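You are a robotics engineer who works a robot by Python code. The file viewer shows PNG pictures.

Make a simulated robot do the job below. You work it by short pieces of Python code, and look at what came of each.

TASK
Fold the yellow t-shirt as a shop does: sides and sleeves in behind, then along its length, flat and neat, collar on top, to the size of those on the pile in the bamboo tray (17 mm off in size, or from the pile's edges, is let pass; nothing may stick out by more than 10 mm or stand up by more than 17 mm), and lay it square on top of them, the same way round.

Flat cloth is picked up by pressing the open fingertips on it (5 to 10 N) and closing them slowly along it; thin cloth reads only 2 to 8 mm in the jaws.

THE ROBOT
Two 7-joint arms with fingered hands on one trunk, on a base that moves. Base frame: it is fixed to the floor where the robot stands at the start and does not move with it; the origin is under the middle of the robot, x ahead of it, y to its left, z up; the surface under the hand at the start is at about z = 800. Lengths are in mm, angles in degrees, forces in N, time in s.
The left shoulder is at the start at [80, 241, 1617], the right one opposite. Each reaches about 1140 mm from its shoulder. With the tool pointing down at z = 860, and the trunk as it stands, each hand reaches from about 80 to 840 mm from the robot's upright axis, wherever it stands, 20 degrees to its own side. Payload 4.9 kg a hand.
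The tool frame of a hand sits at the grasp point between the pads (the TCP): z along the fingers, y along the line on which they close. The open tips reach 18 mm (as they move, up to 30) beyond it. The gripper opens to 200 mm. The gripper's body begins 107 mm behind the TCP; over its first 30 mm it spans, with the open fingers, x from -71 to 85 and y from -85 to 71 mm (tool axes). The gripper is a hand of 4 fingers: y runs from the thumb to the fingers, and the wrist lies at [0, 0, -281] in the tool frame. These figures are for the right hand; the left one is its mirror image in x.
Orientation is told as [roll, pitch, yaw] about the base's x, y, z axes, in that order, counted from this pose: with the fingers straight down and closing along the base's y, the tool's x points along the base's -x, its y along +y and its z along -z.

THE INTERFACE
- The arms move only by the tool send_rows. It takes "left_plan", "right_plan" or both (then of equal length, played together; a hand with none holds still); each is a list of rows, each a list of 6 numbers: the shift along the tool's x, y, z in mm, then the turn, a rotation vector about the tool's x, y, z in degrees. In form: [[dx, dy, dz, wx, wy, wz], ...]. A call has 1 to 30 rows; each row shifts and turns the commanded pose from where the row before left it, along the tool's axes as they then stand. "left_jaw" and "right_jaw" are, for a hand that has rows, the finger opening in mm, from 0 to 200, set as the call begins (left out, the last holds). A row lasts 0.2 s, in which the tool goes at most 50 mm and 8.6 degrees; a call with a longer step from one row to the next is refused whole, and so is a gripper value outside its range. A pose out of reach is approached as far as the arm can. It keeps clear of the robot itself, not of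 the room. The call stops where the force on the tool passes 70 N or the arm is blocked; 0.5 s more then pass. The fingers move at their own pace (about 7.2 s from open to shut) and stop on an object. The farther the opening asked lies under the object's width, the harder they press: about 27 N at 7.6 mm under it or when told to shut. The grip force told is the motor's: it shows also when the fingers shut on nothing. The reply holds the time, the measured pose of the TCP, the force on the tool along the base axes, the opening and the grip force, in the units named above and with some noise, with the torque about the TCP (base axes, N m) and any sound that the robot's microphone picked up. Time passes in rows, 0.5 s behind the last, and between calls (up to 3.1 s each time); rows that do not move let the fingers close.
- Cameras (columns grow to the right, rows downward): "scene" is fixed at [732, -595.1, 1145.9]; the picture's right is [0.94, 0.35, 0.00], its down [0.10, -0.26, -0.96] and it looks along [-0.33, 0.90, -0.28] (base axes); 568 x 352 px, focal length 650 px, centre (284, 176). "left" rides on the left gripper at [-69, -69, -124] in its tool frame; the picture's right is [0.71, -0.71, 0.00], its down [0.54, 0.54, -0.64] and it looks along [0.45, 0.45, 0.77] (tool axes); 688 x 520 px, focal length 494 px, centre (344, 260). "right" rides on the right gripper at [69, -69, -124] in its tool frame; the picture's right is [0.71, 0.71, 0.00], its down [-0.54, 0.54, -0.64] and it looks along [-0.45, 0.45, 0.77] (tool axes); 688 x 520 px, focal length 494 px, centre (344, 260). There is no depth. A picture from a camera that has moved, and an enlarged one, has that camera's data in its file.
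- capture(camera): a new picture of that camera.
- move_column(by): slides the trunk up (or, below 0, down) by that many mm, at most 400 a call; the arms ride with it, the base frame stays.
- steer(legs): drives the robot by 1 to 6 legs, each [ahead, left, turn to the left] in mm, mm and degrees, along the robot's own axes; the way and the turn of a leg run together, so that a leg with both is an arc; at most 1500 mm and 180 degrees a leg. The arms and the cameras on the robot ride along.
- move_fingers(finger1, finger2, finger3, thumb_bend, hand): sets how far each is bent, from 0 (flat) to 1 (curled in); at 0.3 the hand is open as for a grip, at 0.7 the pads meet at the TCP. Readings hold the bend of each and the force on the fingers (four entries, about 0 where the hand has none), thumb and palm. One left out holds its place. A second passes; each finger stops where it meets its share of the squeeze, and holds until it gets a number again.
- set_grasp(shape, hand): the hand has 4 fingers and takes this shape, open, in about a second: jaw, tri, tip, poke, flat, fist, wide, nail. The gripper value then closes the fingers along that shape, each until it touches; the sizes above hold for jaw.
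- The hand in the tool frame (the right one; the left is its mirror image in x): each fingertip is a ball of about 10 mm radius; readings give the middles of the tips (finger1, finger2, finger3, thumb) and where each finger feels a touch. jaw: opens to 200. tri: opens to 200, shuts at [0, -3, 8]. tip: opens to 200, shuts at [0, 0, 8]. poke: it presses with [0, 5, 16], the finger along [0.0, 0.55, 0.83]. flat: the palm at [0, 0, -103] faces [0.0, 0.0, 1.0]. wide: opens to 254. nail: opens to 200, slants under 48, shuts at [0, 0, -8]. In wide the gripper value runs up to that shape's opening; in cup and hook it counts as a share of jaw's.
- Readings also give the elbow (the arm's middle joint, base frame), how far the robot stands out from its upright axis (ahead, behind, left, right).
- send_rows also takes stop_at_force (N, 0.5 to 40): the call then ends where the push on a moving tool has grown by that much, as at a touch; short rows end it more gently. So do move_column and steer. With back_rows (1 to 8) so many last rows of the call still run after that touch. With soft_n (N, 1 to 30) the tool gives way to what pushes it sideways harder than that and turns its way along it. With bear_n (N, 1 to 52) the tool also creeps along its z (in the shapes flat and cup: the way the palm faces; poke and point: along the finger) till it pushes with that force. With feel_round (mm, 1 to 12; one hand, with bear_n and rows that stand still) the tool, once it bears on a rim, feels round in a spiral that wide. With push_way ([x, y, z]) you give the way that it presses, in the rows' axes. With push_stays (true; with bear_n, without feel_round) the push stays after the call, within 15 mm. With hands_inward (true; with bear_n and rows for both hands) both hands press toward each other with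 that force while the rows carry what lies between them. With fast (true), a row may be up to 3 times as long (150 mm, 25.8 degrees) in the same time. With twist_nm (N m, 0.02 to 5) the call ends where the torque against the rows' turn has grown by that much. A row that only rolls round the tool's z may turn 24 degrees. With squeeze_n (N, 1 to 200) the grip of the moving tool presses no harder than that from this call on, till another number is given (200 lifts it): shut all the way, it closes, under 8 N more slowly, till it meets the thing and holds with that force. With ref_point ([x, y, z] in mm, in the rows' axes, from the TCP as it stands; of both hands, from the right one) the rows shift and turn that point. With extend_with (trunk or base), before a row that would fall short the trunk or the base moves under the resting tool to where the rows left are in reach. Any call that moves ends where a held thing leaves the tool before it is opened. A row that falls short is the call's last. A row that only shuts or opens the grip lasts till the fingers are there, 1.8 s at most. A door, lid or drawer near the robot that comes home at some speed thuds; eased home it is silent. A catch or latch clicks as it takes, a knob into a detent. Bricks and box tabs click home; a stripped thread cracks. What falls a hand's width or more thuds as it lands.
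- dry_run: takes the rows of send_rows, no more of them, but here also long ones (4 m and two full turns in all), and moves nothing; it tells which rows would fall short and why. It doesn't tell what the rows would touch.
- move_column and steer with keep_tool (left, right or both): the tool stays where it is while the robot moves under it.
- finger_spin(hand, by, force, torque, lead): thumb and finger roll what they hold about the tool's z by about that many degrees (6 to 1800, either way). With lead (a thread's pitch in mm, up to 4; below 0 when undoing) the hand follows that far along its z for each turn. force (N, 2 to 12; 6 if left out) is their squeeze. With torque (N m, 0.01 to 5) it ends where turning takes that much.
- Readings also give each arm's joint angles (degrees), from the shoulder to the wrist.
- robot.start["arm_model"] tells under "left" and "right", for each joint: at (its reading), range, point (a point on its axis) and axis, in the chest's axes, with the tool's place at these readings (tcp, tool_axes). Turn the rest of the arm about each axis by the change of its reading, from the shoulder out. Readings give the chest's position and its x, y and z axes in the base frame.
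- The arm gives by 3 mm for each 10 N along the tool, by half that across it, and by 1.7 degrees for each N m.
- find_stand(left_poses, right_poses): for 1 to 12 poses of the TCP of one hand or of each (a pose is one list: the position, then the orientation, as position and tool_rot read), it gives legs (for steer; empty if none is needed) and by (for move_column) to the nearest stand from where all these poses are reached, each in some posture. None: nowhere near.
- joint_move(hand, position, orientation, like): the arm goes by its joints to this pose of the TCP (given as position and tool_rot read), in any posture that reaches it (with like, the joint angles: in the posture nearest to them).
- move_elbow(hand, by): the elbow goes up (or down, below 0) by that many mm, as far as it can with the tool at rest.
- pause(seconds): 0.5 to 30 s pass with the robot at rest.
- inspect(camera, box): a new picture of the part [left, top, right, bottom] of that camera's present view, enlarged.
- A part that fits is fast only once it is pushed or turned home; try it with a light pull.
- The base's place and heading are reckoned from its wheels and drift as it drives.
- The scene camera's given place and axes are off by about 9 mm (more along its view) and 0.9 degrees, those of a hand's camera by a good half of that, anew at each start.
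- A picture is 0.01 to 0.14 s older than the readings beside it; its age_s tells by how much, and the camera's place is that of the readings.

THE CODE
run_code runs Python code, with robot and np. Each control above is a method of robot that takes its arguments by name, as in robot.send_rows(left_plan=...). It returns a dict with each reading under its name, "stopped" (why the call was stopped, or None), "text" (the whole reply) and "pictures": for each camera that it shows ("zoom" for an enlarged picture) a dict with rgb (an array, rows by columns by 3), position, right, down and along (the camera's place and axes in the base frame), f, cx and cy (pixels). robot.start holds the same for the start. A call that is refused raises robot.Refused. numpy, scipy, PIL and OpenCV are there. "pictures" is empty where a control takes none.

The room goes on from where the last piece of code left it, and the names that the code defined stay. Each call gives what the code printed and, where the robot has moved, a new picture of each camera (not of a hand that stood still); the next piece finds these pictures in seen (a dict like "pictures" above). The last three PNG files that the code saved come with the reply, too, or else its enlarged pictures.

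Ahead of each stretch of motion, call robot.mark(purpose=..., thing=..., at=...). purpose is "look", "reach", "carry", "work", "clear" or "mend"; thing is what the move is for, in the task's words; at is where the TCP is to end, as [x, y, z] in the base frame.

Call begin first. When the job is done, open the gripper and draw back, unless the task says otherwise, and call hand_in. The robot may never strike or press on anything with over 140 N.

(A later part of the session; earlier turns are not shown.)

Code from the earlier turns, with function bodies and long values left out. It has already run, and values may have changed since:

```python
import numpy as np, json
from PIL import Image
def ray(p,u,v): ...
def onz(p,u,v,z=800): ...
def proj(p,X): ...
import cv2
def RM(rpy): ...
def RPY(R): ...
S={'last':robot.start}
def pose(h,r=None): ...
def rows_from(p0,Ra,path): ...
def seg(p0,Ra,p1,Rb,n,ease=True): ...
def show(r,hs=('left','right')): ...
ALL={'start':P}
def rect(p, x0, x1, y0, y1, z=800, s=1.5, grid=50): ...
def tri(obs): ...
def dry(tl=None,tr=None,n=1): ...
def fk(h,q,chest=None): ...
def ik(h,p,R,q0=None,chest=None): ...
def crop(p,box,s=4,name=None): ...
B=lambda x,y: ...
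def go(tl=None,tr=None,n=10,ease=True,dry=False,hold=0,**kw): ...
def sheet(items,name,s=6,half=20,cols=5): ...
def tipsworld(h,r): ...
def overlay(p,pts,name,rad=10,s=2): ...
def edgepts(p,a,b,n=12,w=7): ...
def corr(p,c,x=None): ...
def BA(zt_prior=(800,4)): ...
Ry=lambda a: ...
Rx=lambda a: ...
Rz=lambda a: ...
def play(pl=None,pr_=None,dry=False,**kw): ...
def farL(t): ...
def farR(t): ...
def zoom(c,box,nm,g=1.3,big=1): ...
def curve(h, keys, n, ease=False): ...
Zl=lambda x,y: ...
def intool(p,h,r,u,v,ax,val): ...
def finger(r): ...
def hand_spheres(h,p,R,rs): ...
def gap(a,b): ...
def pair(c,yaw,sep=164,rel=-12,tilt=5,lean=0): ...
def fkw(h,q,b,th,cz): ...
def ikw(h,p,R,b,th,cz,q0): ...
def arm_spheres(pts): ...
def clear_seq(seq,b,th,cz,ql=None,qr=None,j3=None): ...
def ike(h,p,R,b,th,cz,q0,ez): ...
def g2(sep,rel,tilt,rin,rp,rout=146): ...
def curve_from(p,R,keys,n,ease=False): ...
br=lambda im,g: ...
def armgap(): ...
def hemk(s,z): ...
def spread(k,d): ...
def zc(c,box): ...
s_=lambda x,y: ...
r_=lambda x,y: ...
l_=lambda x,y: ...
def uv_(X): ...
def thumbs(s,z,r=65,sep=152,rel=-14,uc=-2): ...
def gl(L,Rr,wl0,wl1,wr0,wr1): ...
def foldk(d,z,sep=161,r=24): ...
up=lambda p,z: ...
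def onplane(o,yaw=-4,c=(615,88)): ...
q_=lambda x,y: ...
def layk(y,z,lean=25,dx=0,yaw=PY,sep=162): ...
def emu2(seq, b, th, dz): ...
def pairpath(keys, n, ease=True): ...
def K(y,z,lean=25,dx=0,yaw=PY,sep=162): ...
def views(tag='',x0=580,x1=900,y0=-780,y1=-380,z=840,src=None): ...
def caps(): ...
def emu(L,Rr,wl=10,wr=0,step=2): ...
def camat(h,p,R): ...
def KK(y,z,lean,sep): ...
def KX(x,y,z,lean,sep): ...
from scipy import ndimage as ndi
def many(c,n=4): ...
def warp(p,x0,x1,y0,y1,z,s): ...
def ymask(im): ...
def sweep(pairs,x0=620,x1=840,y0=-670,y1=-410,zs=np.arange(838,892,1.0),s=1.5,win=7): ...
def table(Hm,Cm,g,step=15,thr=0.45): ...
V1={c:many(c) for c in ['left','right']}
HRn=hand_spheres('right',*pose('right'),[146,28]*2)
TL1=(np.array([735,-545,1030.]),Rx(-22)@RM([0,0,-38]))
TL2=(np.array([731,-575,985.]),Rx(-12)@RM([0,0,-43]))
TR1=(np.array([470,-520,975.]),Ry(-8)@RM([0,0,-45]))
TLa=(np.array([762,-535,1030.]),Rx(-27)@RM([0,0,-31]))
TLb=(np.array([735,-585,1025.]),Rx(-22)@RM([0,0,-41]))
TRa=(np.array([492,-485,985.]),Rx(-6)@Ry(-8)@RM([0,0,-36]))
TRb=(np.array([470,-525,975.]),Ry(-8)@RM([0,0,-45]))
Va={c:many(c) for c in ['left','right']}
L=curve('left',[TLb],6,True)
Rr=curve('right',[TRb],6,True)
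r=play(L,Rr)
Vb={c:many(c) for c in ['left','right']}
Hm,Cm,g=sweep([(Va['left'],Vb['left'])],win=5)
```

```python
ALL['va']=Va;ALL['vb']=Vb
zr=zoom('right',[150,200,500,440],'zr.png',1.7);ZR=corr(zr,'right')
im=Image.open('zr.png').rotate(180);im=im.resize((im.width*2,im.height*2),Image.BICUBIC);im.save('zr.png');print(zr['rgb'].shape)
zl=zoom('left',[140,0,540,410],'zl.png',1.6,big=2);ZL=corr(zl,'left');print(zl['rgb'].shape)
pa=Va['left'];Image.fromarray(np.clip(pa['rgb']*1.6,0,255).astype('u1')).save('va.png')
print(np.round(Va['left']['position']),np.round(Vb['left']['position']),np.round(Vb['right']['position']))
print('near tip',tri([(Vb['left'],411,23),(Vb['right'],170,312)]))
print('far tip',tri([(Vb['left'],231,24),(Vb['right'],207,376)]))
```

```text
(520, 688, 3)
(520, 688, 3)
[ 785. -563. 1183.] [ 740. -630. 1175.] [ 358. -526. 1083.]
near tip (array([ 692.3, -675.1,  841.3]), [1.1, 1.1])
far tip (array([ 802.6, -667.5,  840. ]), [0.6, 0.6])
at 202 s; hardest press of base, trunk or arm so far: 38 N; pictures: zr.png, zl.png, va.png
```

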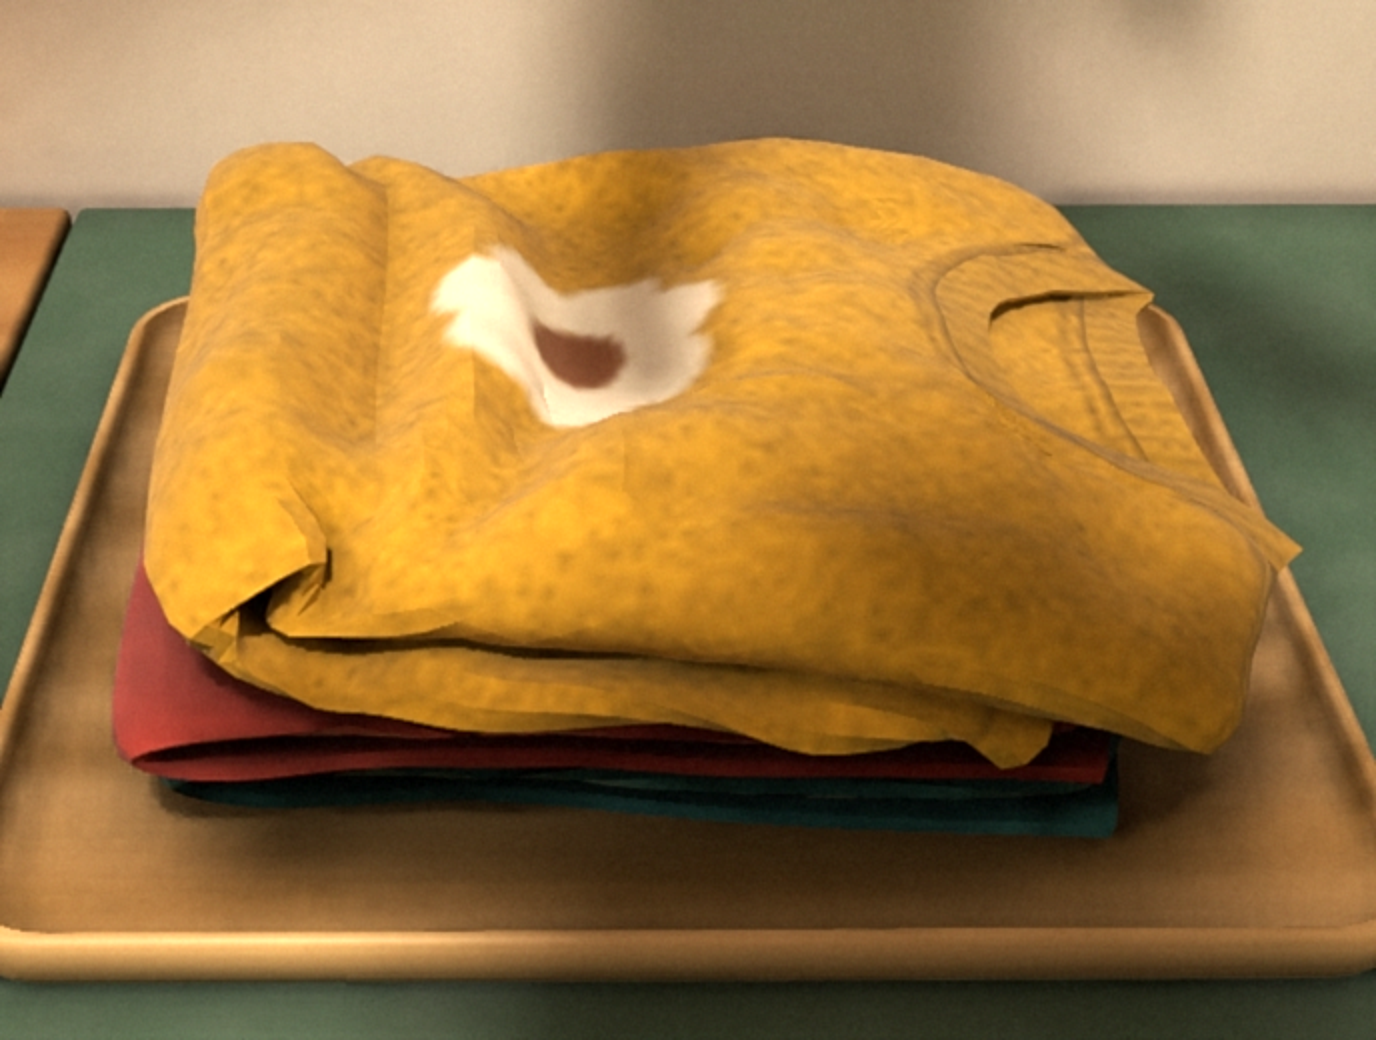

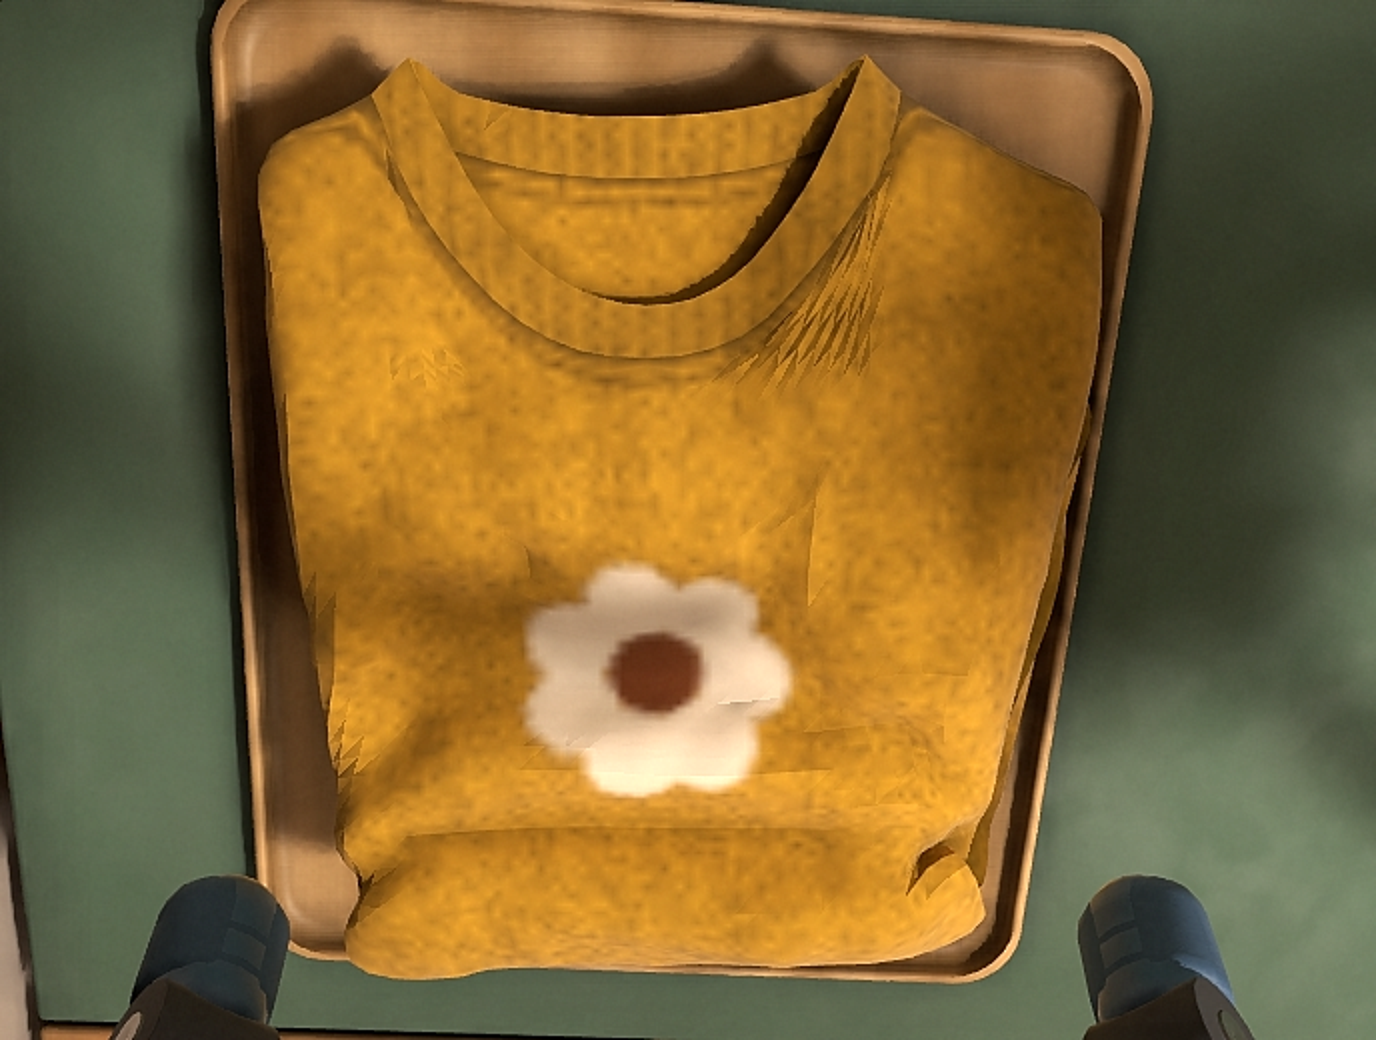

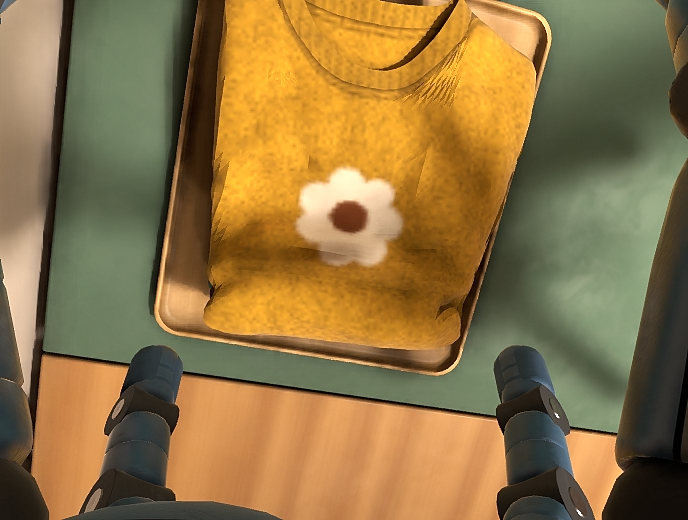

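```python
print(finger(90),finger(110))
RP=RM([0,0,-43])
L=curve('left',[(np.array([730,-535,950.]),Rx(-4)@RM([0,0,-43])),(np.array([729,-524,884.]),RP)],14,True)
robot.mark(purpose='reach',thing='folded yellow t-shirt, to press it flat and square it',at=[729,-524,872])
r=play(L,None,left_jaw=160)
def tw(h='left'):
    p,R=pose(h);return np.round(np.array(S['last'][h+'_fingertips'])@R.T+p,1)
print(tw())
def side(nm='zr.png',box=[150,200,500,440],g=1.7,big=2):
    z=zoom('right',box,nm,g);im=Image.open(nm).rotate(180);im=im.resize((int(im.width*big),int(im.height*big)),Image.BICUBIC);im.save(nm);return corr(z,'right')
ZR=side()
```

```text
[[  55.  -103. ]
 [  88.   -49.2]
 [  94.   -12. ]
 [  90.     8. ]] [[  55. -103.]
 [  92.  -52.]
 [ 108.  -14.]
 [ 110.    8.]]
t 205.5 stopped None
left pos [729.4, -523.4, 883.5] rot [-0.2, -0.2, -43.1] F [0.4, -0.7, 0.7] w 158.5 gf 0.1 ff [0.1, 0.1, 0.0, 0.0, 0.0, 0.1] 
   tips [[-89.3, 0.0, 7.5], [0.5, 89.2, 8.2], [89.6, 0.2, 7.9], [-0.2, -88.9, 8.3]] q [40.2, 52.6, -80.7, 65.1, 52.2, -81.4, 119.5]
right pos [469.9, -525.0, 974.7] rot [5.8, -5.5, -45.3] F [0.4, 1.9, 0.2] w 199.5 gf 0.1 ff [0.1, 0.0, 0.0, 0.0, 0.0, 0.0] 
   tips [[146.8, 0.1, -13.3], [-0.4, 110.3, 8.1], [-146.0, 0.8, -13.5], [-0.1, -109.8, 8.5]] q [18.4, 54.1, -90.1, 95.9, 50.4, -86.1, -16.7]
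[[ 794.6 -584.5  876.3]
 [ 790.  -458.   875. ]
 [ 664.1 -462.1  875.3]
 [ 668.8 -588.5  875.5]]
at 206 s; hardest press of base, trunk or arm so far: 38 N; pictures: scene, left, zr.png
```

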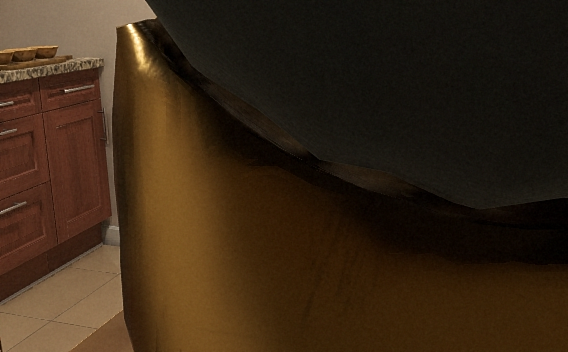

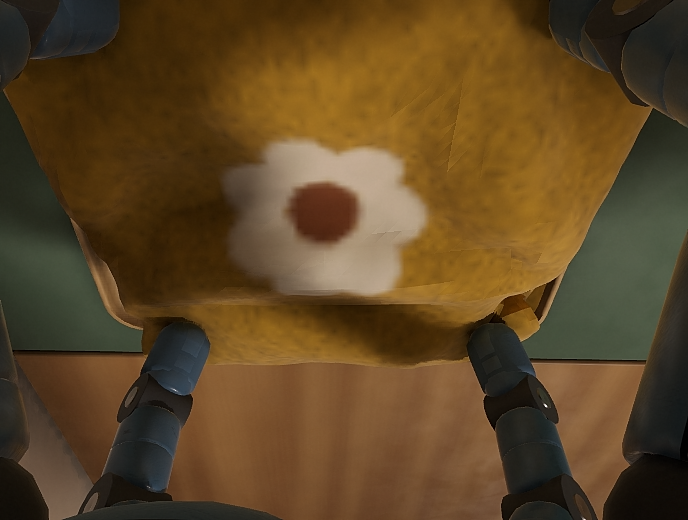

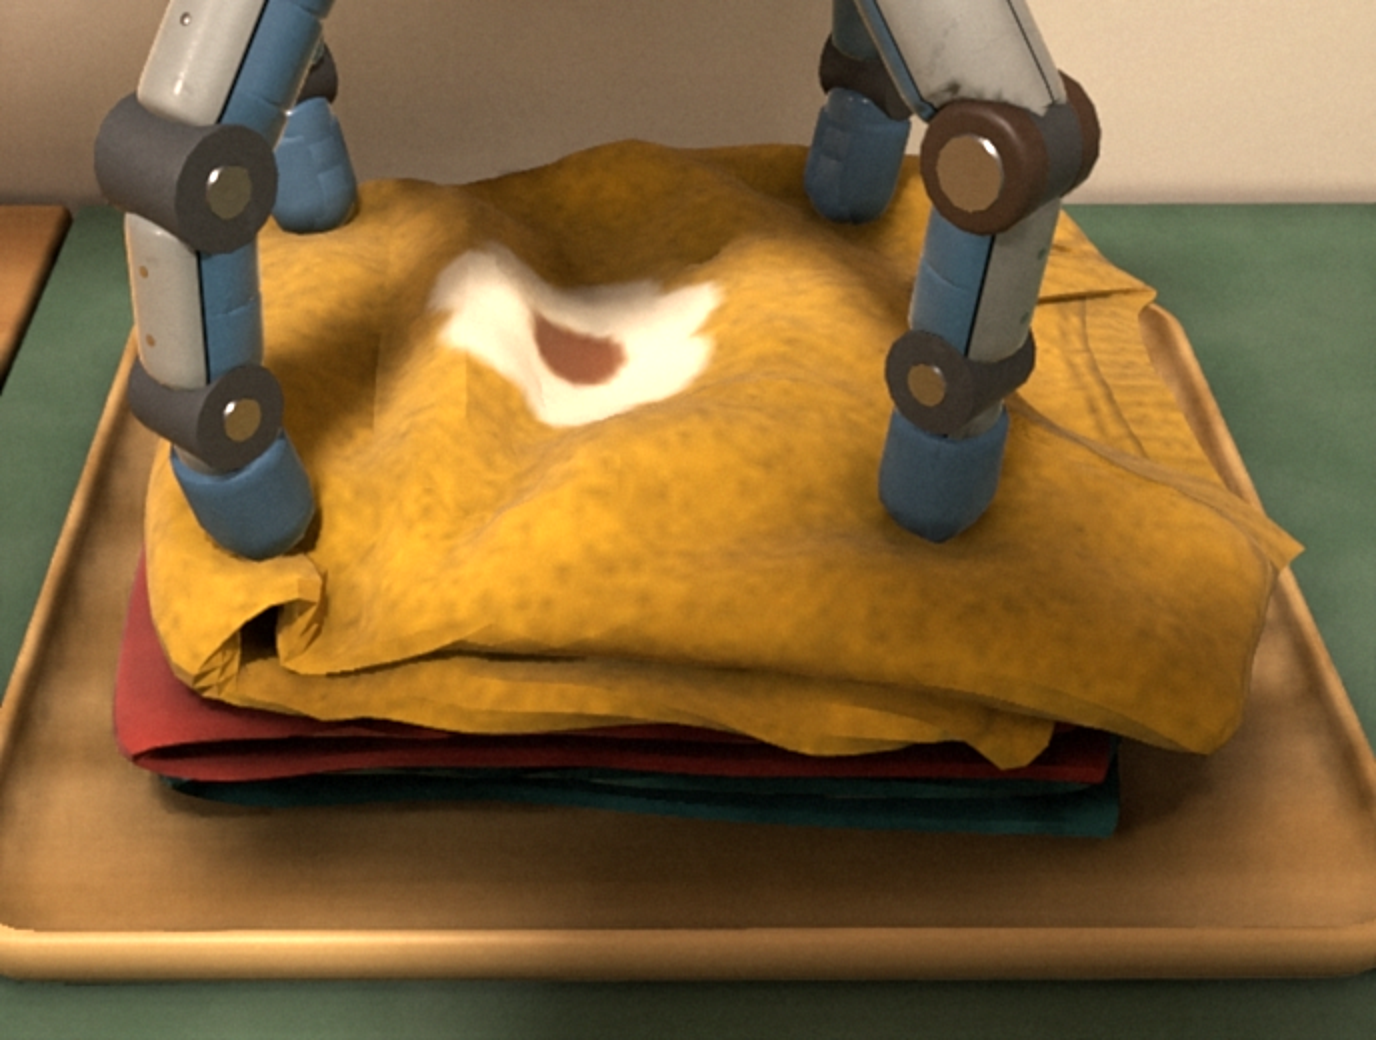

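```python
robot.mark(purpose='work',thing='folded yellow t-shirt: press flat and slide square on the pile',at=[727,-506,864])
r=robot.send_rows(left_plan=[[0,0,4,0,0,0]]*3+[[0,0,2,0,0,0]]*4,stop_at_force=5);show(r,('left',))
print(tw())
ZR=side()
```

```text
t 207.9 stopped stopped in row 7 (left hand): the force on the tool changed by as much as was asked; the commanded pose now lies on the row's line, as far along as the tool got
left pos [729.3, -524.1, 868.4] rot [-0.2, -0.2, -43.2] F [-1.1, 0.3, 3.1] w 160.9 gf 0.2 ff [0.0, 0.1, 0.0, 0.0, 0.0, 0.1] 
   tips [[-89.3, -0.1, 7.8], [1.6, 89.7, 8.3], [90.1, -0.4, 9.4], [0.8, -90.0, 9.2]] q [39.2, 51.8, -80.4, 62.8, 51.7, -79.9, 118.5]
[[ 794.3 -585.3  860.9]
 [ 789.5 -457.7  859.8]
 [ 663.3 -462.8  858.7]
 [ 667.1 -589.2  859.5]]
at 208 s; hardest press of base, trunk or arm so far: 38 N; pictures: scene, left, zr.png
```

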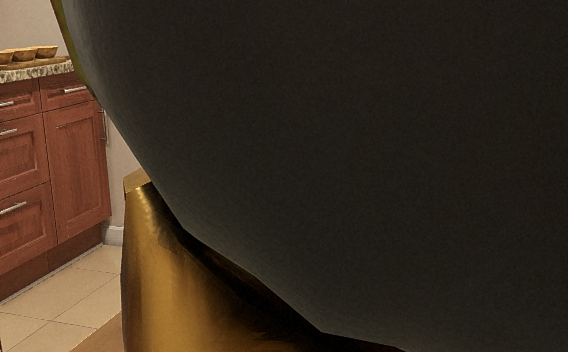

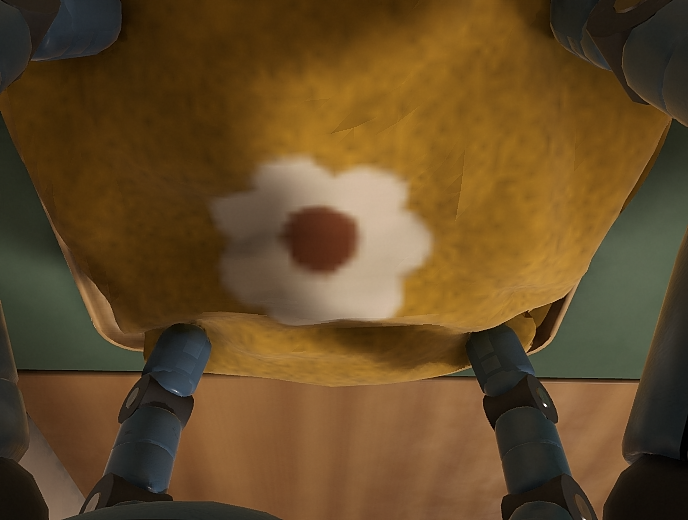

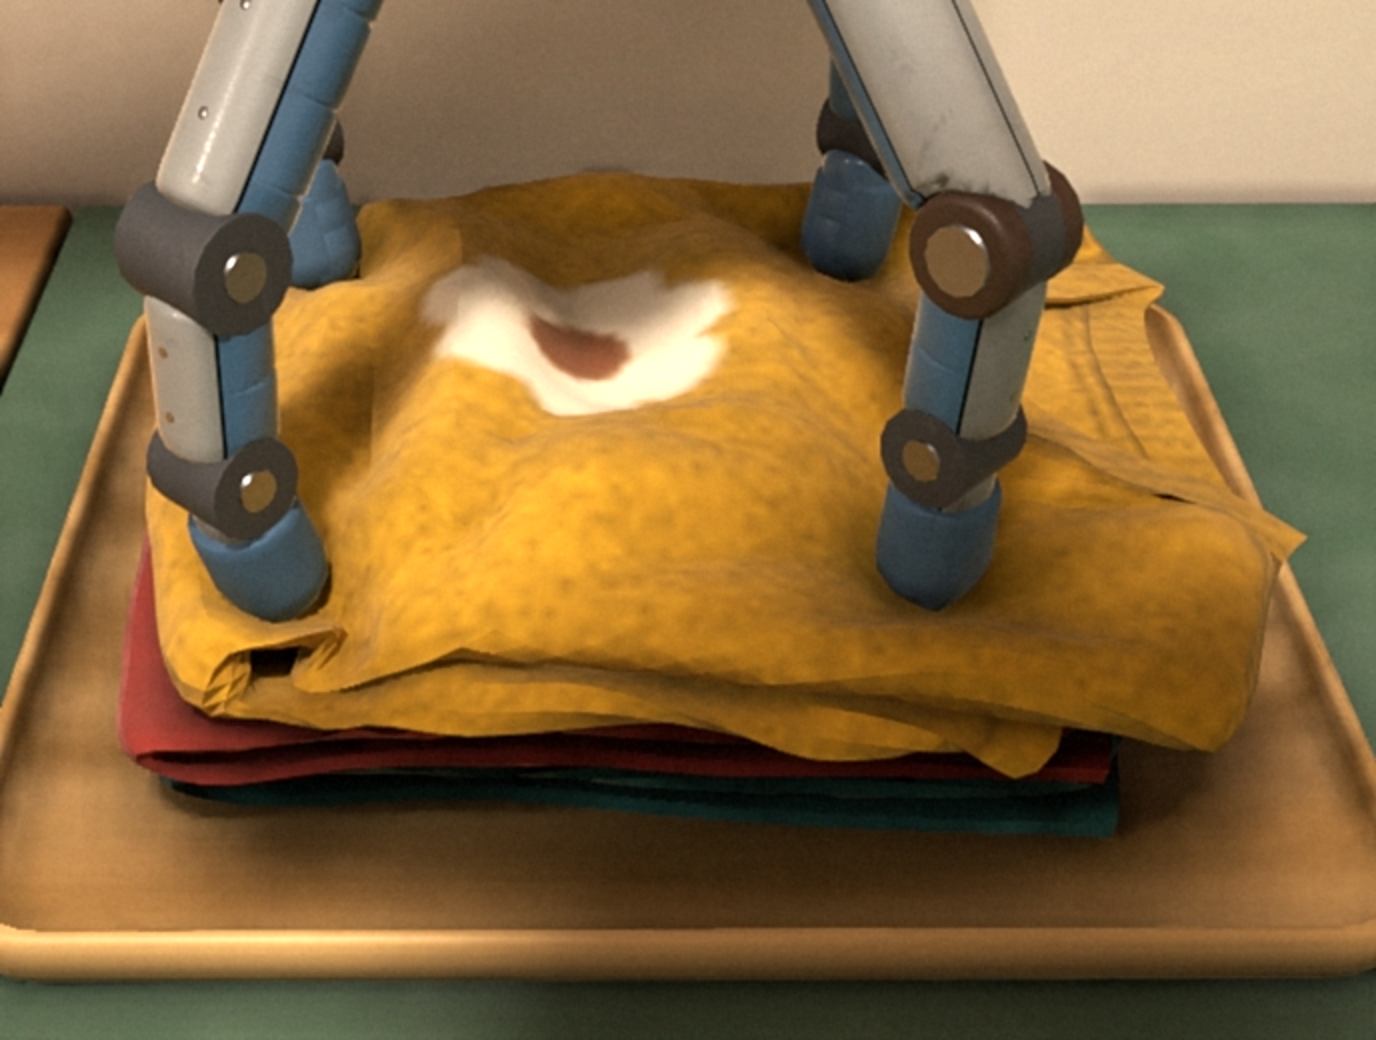

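```python
p,R=pose('left')
L=curve('left',[(p+[-1,10,0],Rz(-0.8)@R)],5,False)
r=play(L,None)
ZR0=ZR;ZR=side()
```

```text
t 210.8 stopped None
left pos [728.6, -514.2, 868.6] rot [-0.3, -0.2, -44.1] F [0.1, -1.6, 1.2] w 161.1 gf 0.1 ff [0.0, 0.0, 0.1, 0.0, 0.1, 0.0] 
   tips [[-89.7, -0.2, 8.0], [0.1, 90.6, 8.2], [90.4, 0.5, 8.1], [0.1, -90.2, 7.9]] q [41.0, 51.3, -80.9, 64.7, 51.3, -80.6, 117.7]
right pos [469.9, -525.1, 974.6] rot [5.8, -5.5, -45.3] F [0.4, 2.1, 0.1] w 199.5 gf 0.1 ff [0.1, 0.1, 0.0, 0.1, 0.0, 0.0] 
   tips [[146.8, 0.1, -13.3], [-0.4, 110.3, 8.1], [-146.0, 0.8, -13.5], [-0.1, -109.8, 8.5]] q [18.3, 54.1, -90.1, 95.8, 50.4, -86.1, -16.7]
at 211 s; hardest press of base, trunk or arm so far: 38 N; pictures: scene, left, zr.png
```

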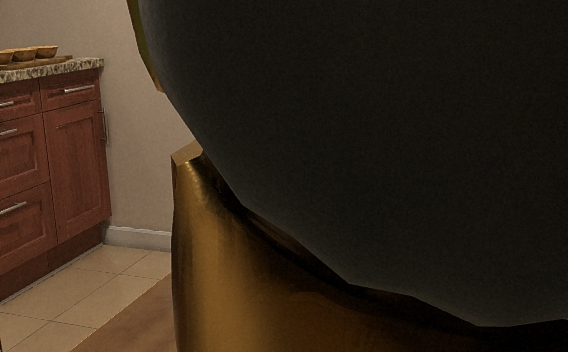

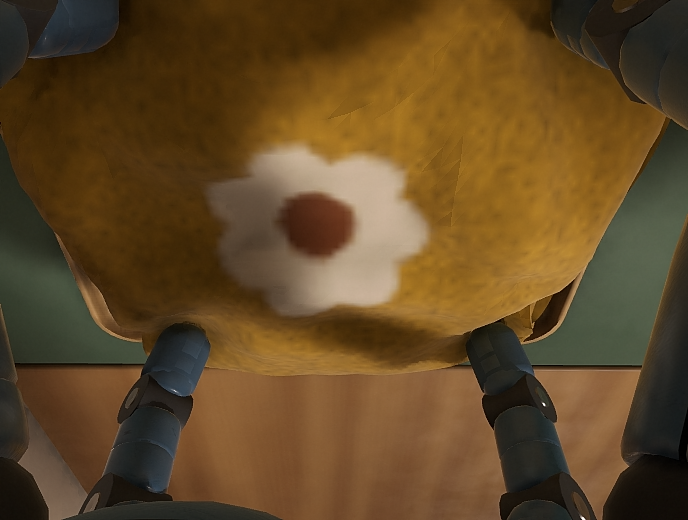

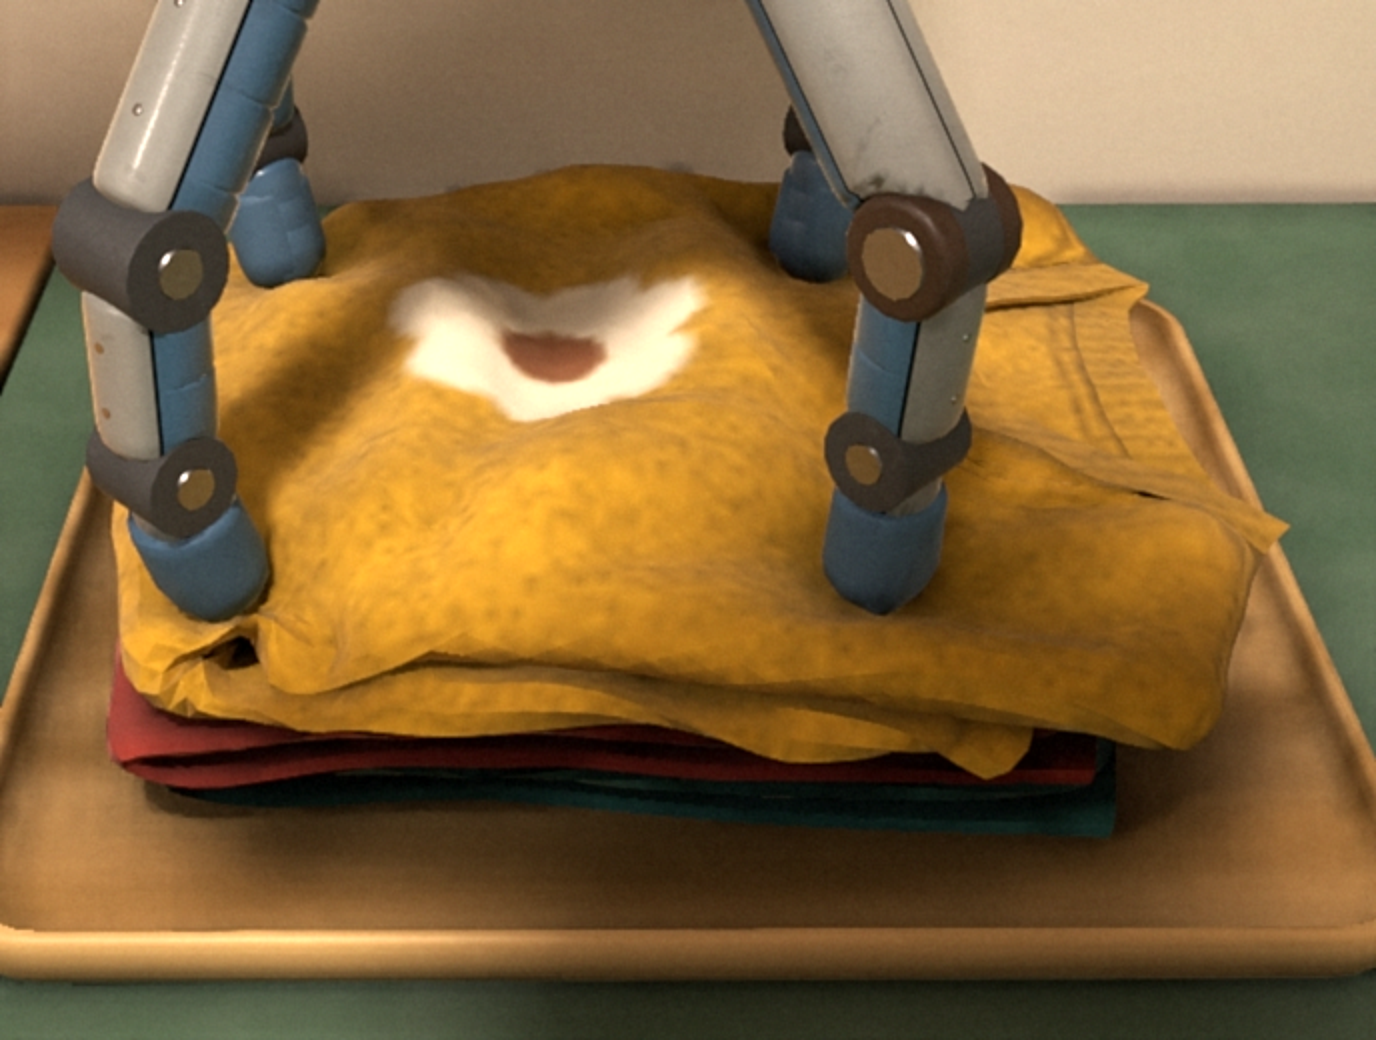

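```python
p,R=pose('left')
L=curve('left',[(p+[0,0,7],R)],2,False)+curve_from(p+[0,0,7],R,[(p+[-0.5,10,7],Rz(-0.5)@R)],5,False)
r=play(L,None)
ZR1=ZR;ZR=side()
```

```text
t 212.5 stopped None
left pos [728.1, -503.7, 874.8] rot [-0.3, -0.2, -44.1] F [-1.0, -2.0, -0.1] w 161.3 gf 0.0 ff [0.0, 0.0, 0.0, 0.1, 0.0, 0.0] 
   tips [[-88.8, -0.2, 9.3], [0.1, 90.6, 8.2], [90.4, 0.5, 8.1], [-0.9, -90.2, 9.6]] q [43.1, 50.8, -81.2, 67.4, 50.6, -81.9, 117.9]
right pos [469.8, -525.0, 974.7] rot [5.8, -5.5, -45.3] F [0.4, 1.9, 0.3] w 199.5 gf 0.1 ff [0.1, 0.0, 0.0, 0.1, 0.0, 0.0] 
   tips [[146.8, 0.1, -13.3], [-0.4, 110.3, 8.1], [-146.0, 0.8, -13.5], [-0.1, -109.8, 8.5]] q [18.4, 54.1, -90.1, 95.8, 50.4, -86.1, -16.7]
at 213 s; hardest press of base, trunk or arm so far: 38 N; pictures: scene, left, zr.png
```

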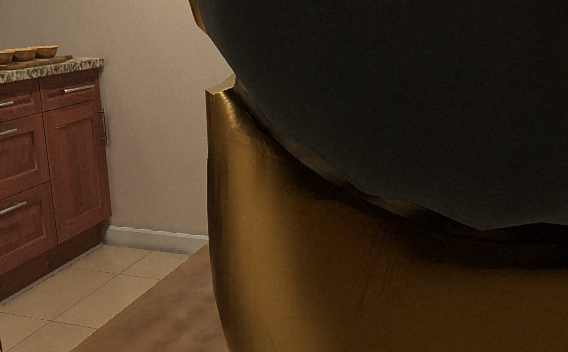

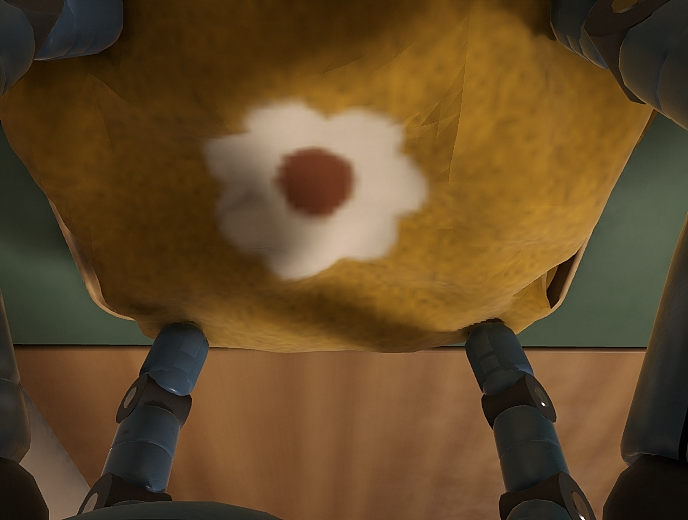

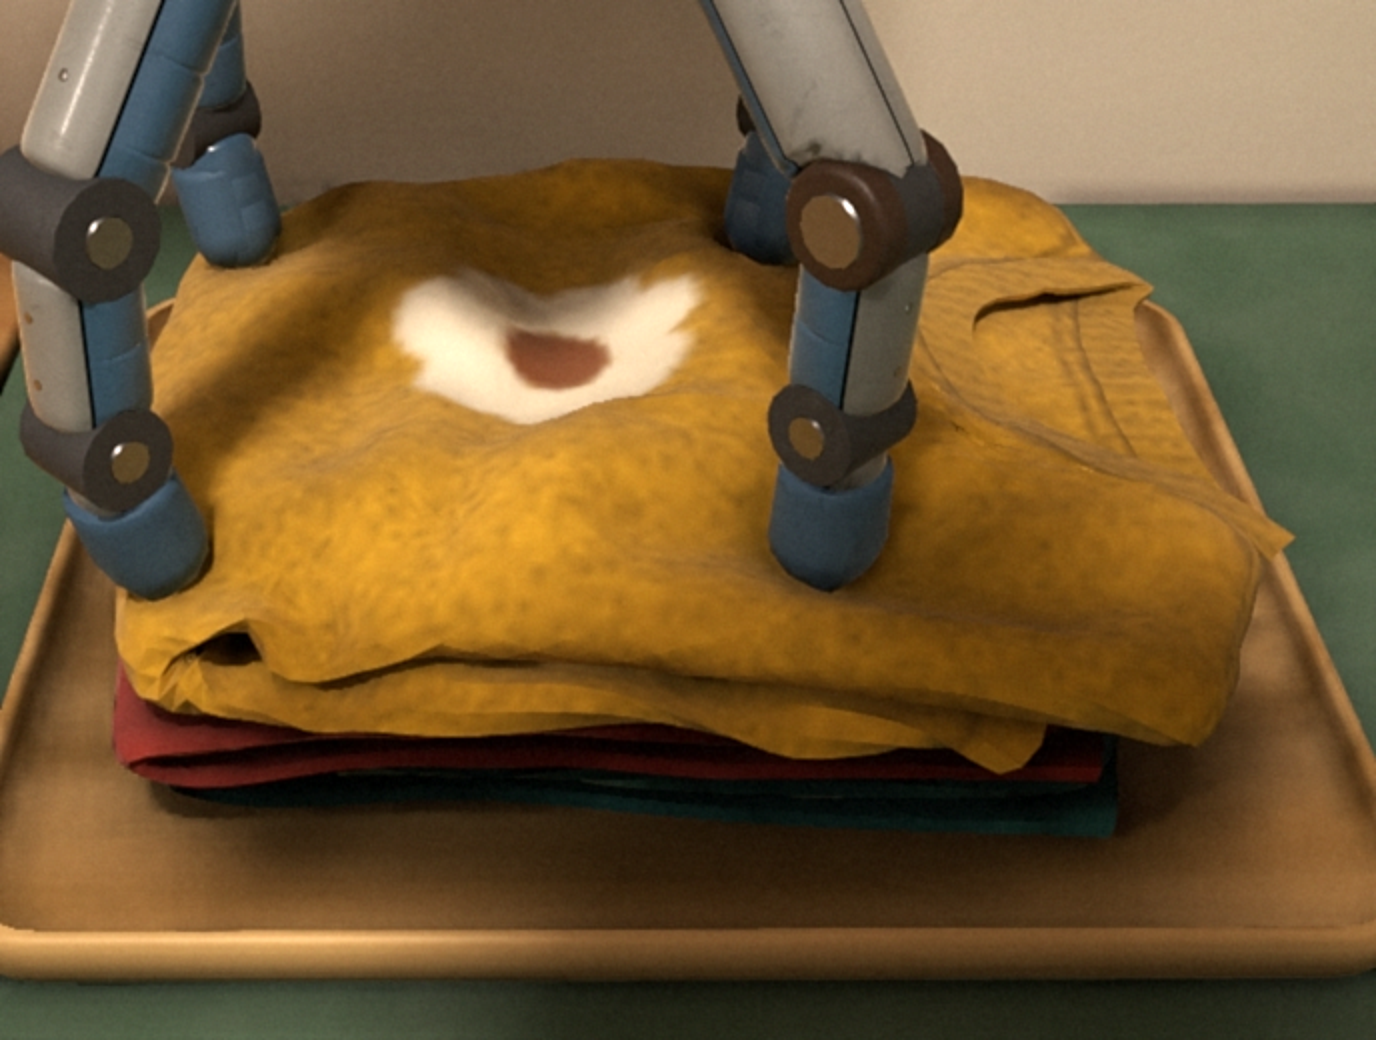

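```python
import time
p,R=pose('left')
robot.mark(purpose='mend',thing='folded yellow t-shirt: shorten it by drawing its top half toward the fold',at=[730,-480,868])
L=curve('left',[(p+[0,0,22],R),(np.array([729,-495,922.]),RM([0,0,-34]))],6,False)
r=play(L,None)
r=robot.set_grasp(shape='tip',hand='left');show(r,('left',))
L=curve('left',[(np.array([730,-480,912.]),RM([0,0,2]))],12,True)
HRn=hand_spheres('right',*pose('right'),[146,110]*2)
gs=[round(gap(hand_spheres('left',*l,[146,110]*2),HRn)) for l in L];print(gs)
if min(gs)>15: r=play(L,None,left_jaw=36)
ZR=side()
```

```text
t 214.3 stopped None
left pos [729.3, -495.1, 922.7] rot [0.2, 0.1, -34.5] F [0.3, -1.1, -0.4] w 161.1 gf 0.0 ff [0.0, 0.1, 0.0, 0.0, 0.0, 0.1] 
   tips [[-88.8, -0.2, 9.3], [0.1, 90.6, 8.2], [90.4, 0.5, 8.1], [-0.9, -90.2, 9.6]] q [45.7, 51.7, -79.3, 74.1, 50.3, -88.2, 128.8]
right pos [469.9, -525.1, 974.6] rot [5.8, -5.5, -45.3] F [0.3, 2.0, 0.2] w 199.5 gf 0.0 ff [0.0, 0.0, 0.1, 0.1, 0.1, 0.0] 
   tips [[146.8, 0.1, -13.3], [-0.4, 110.3, 8.1], [-146.0, 0.8, -13.5], [-0.1, -109.8, 8.5]] q [18.4, 54.1, -90.1, 95.9, 50.4, -86.1, -16.7]
t 215.2 stopped None
left pos [728.7, -495.2, 922.4] rot [0.2, 0.1, -34.6] F [0.0, -1.3, -0.8] w 199.7 gf 0.1 ff [0.1, 0.0, 0.0, 0.1, 0.1, 0.0] 
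   tips [[-143.9, 0.0, -12.3], [0.3, 109.8, 7.0], [143.8, -0.5, -12.4], [0.4, -108.3, 9.5]] q [45.7, 51.7, -79.4, 74.1, 50.2, -88.2, 128.9]
[55, 51, 48, 44, 41, 40, 39, 40, 42, 44, 46, 48]
t 218.1 stopped None
left pos [730.1, -479.9, 911.4] rot [-0.1, 0.3, 2.1] F [0.6, -0.6, 0.6] w 41.6 gf 0.0 ff [0.1, 0.1, 0.0, 0.1, 0.1, 0.1] 
   tips [[-144.4, -0.5, -12.6], [0.1, 24.4, 6.7], [145.5, 0.9, -13.2], [-0.2, -32.3, 6.9]] q [46.8, 46.7, -74.0, 74.8, 44.5, -90.6, 161.6]
right pos [469.9, -525.0, 974.6] rot [5.8, -5.5, -45.3] F [0.4, 2.1, 0.2] w 199.5 gf 0.0 ff [0.1, 0.0, 0.0, 0.0, 0.0, 0.1] 
   tips [[146.8, 0.1, -13.3], [-0.4, 110.3, 8.1], [-146.0, 0.8, -13.5], [-0.1, -109.8, 8.5]] q [18.4, 54.1, -90.1, 95.8, 50.4, -86.1, -16.7]
at 218 s; hardest press of base, trunk or arm so far: 38 N; pictures: scene, left, zr.png
```

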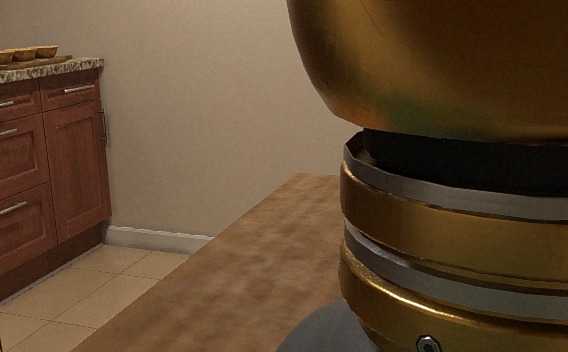

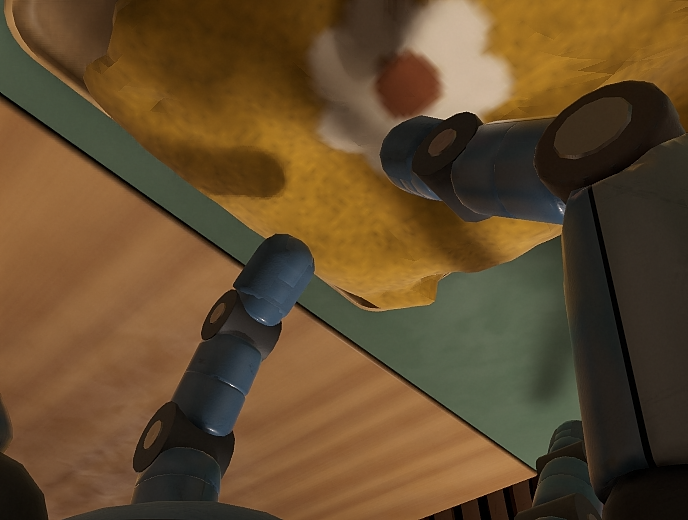

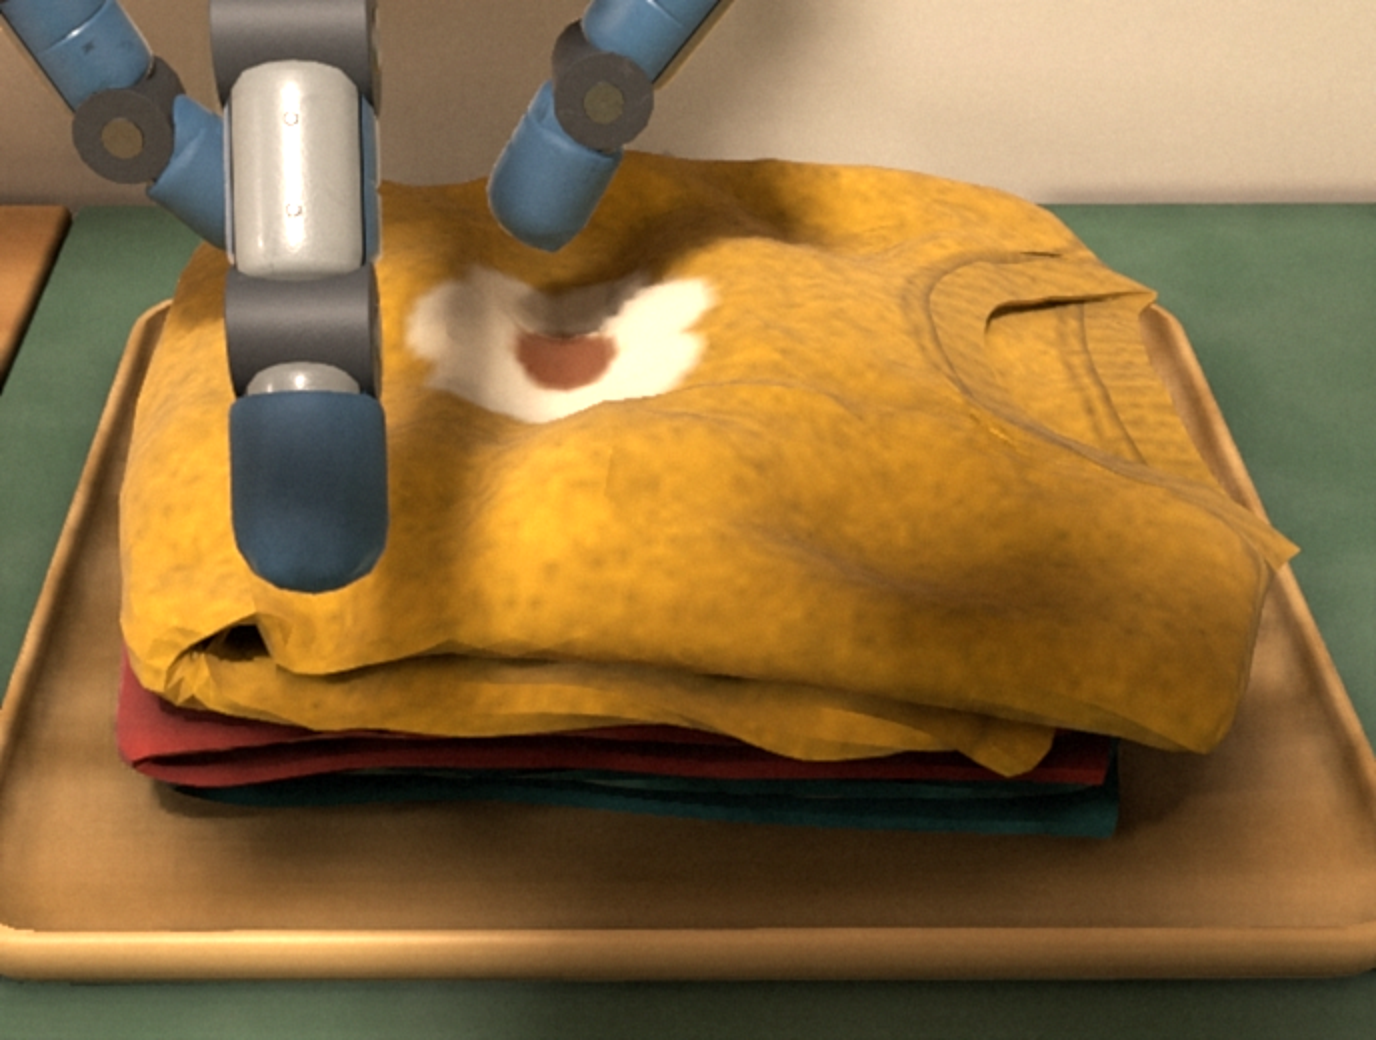

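```python
ZR2=ZR
r=robot.send_rows(left_plan=[[0,0,10,0,0,0]]*3+[[0,0,7,0,0,0],[0,0,5,0,0,0]],left_jaw=30);show(r,('left',))
r=robot.send_rows(left_plan=[[0,0,2,0,0,0]]*6,stop_at_force=5);show(r,('left',))
print(tw())
ZR=side()
```

```text
t 219.7 stopped None
left pos [729.7, -480.5, 870.4] rot [-0.1, 0.2, 2.0] F [0.3, 0.2, 0.7] w 30.2 gf 0.1 ff [0.0, 0.0, 0.0, 0.0, 0.0, 0.0] 
   tips [[-146.5, -0.7, -13.9], [0.3, 23.9, 7.8], [145.5, 0.9, -13.2], [0.2, -24.2, 8.4]] q [45.3, 45.4, -74.6, 69.9, 43.6, -86.1, 160.0]
t 221.4 stopped None
left pos [729.6, -480.9, 859.3] rot [-0.2, 0.2, 2.0] F [-0.8, 0.1, 5.1] w 31.9 gf 0.0 ff [0.1, 0.0, 0.0, 0.1, 0.0, 0.0] 
   tips [[-146.5, -0.7, -13.9], [0.3, 23.9, 7.8], [145.5, 0.9, -13.2], [-0.3, -24.0, 7.4]] q [44.7, 44.9, -74.4, 68.3, 43.2, -84.8, 159.4]
[[ 876.1 -476.4  872.7]
 [ 728.4 -457.1  851.4]
 [ 584.2 -485.   873. ]
 [ 730.7 -504.9  852. ]]
at 221 s; hardest press of base, trunk or arm so far: 38 N; pictures: scene, left, zr.png
```

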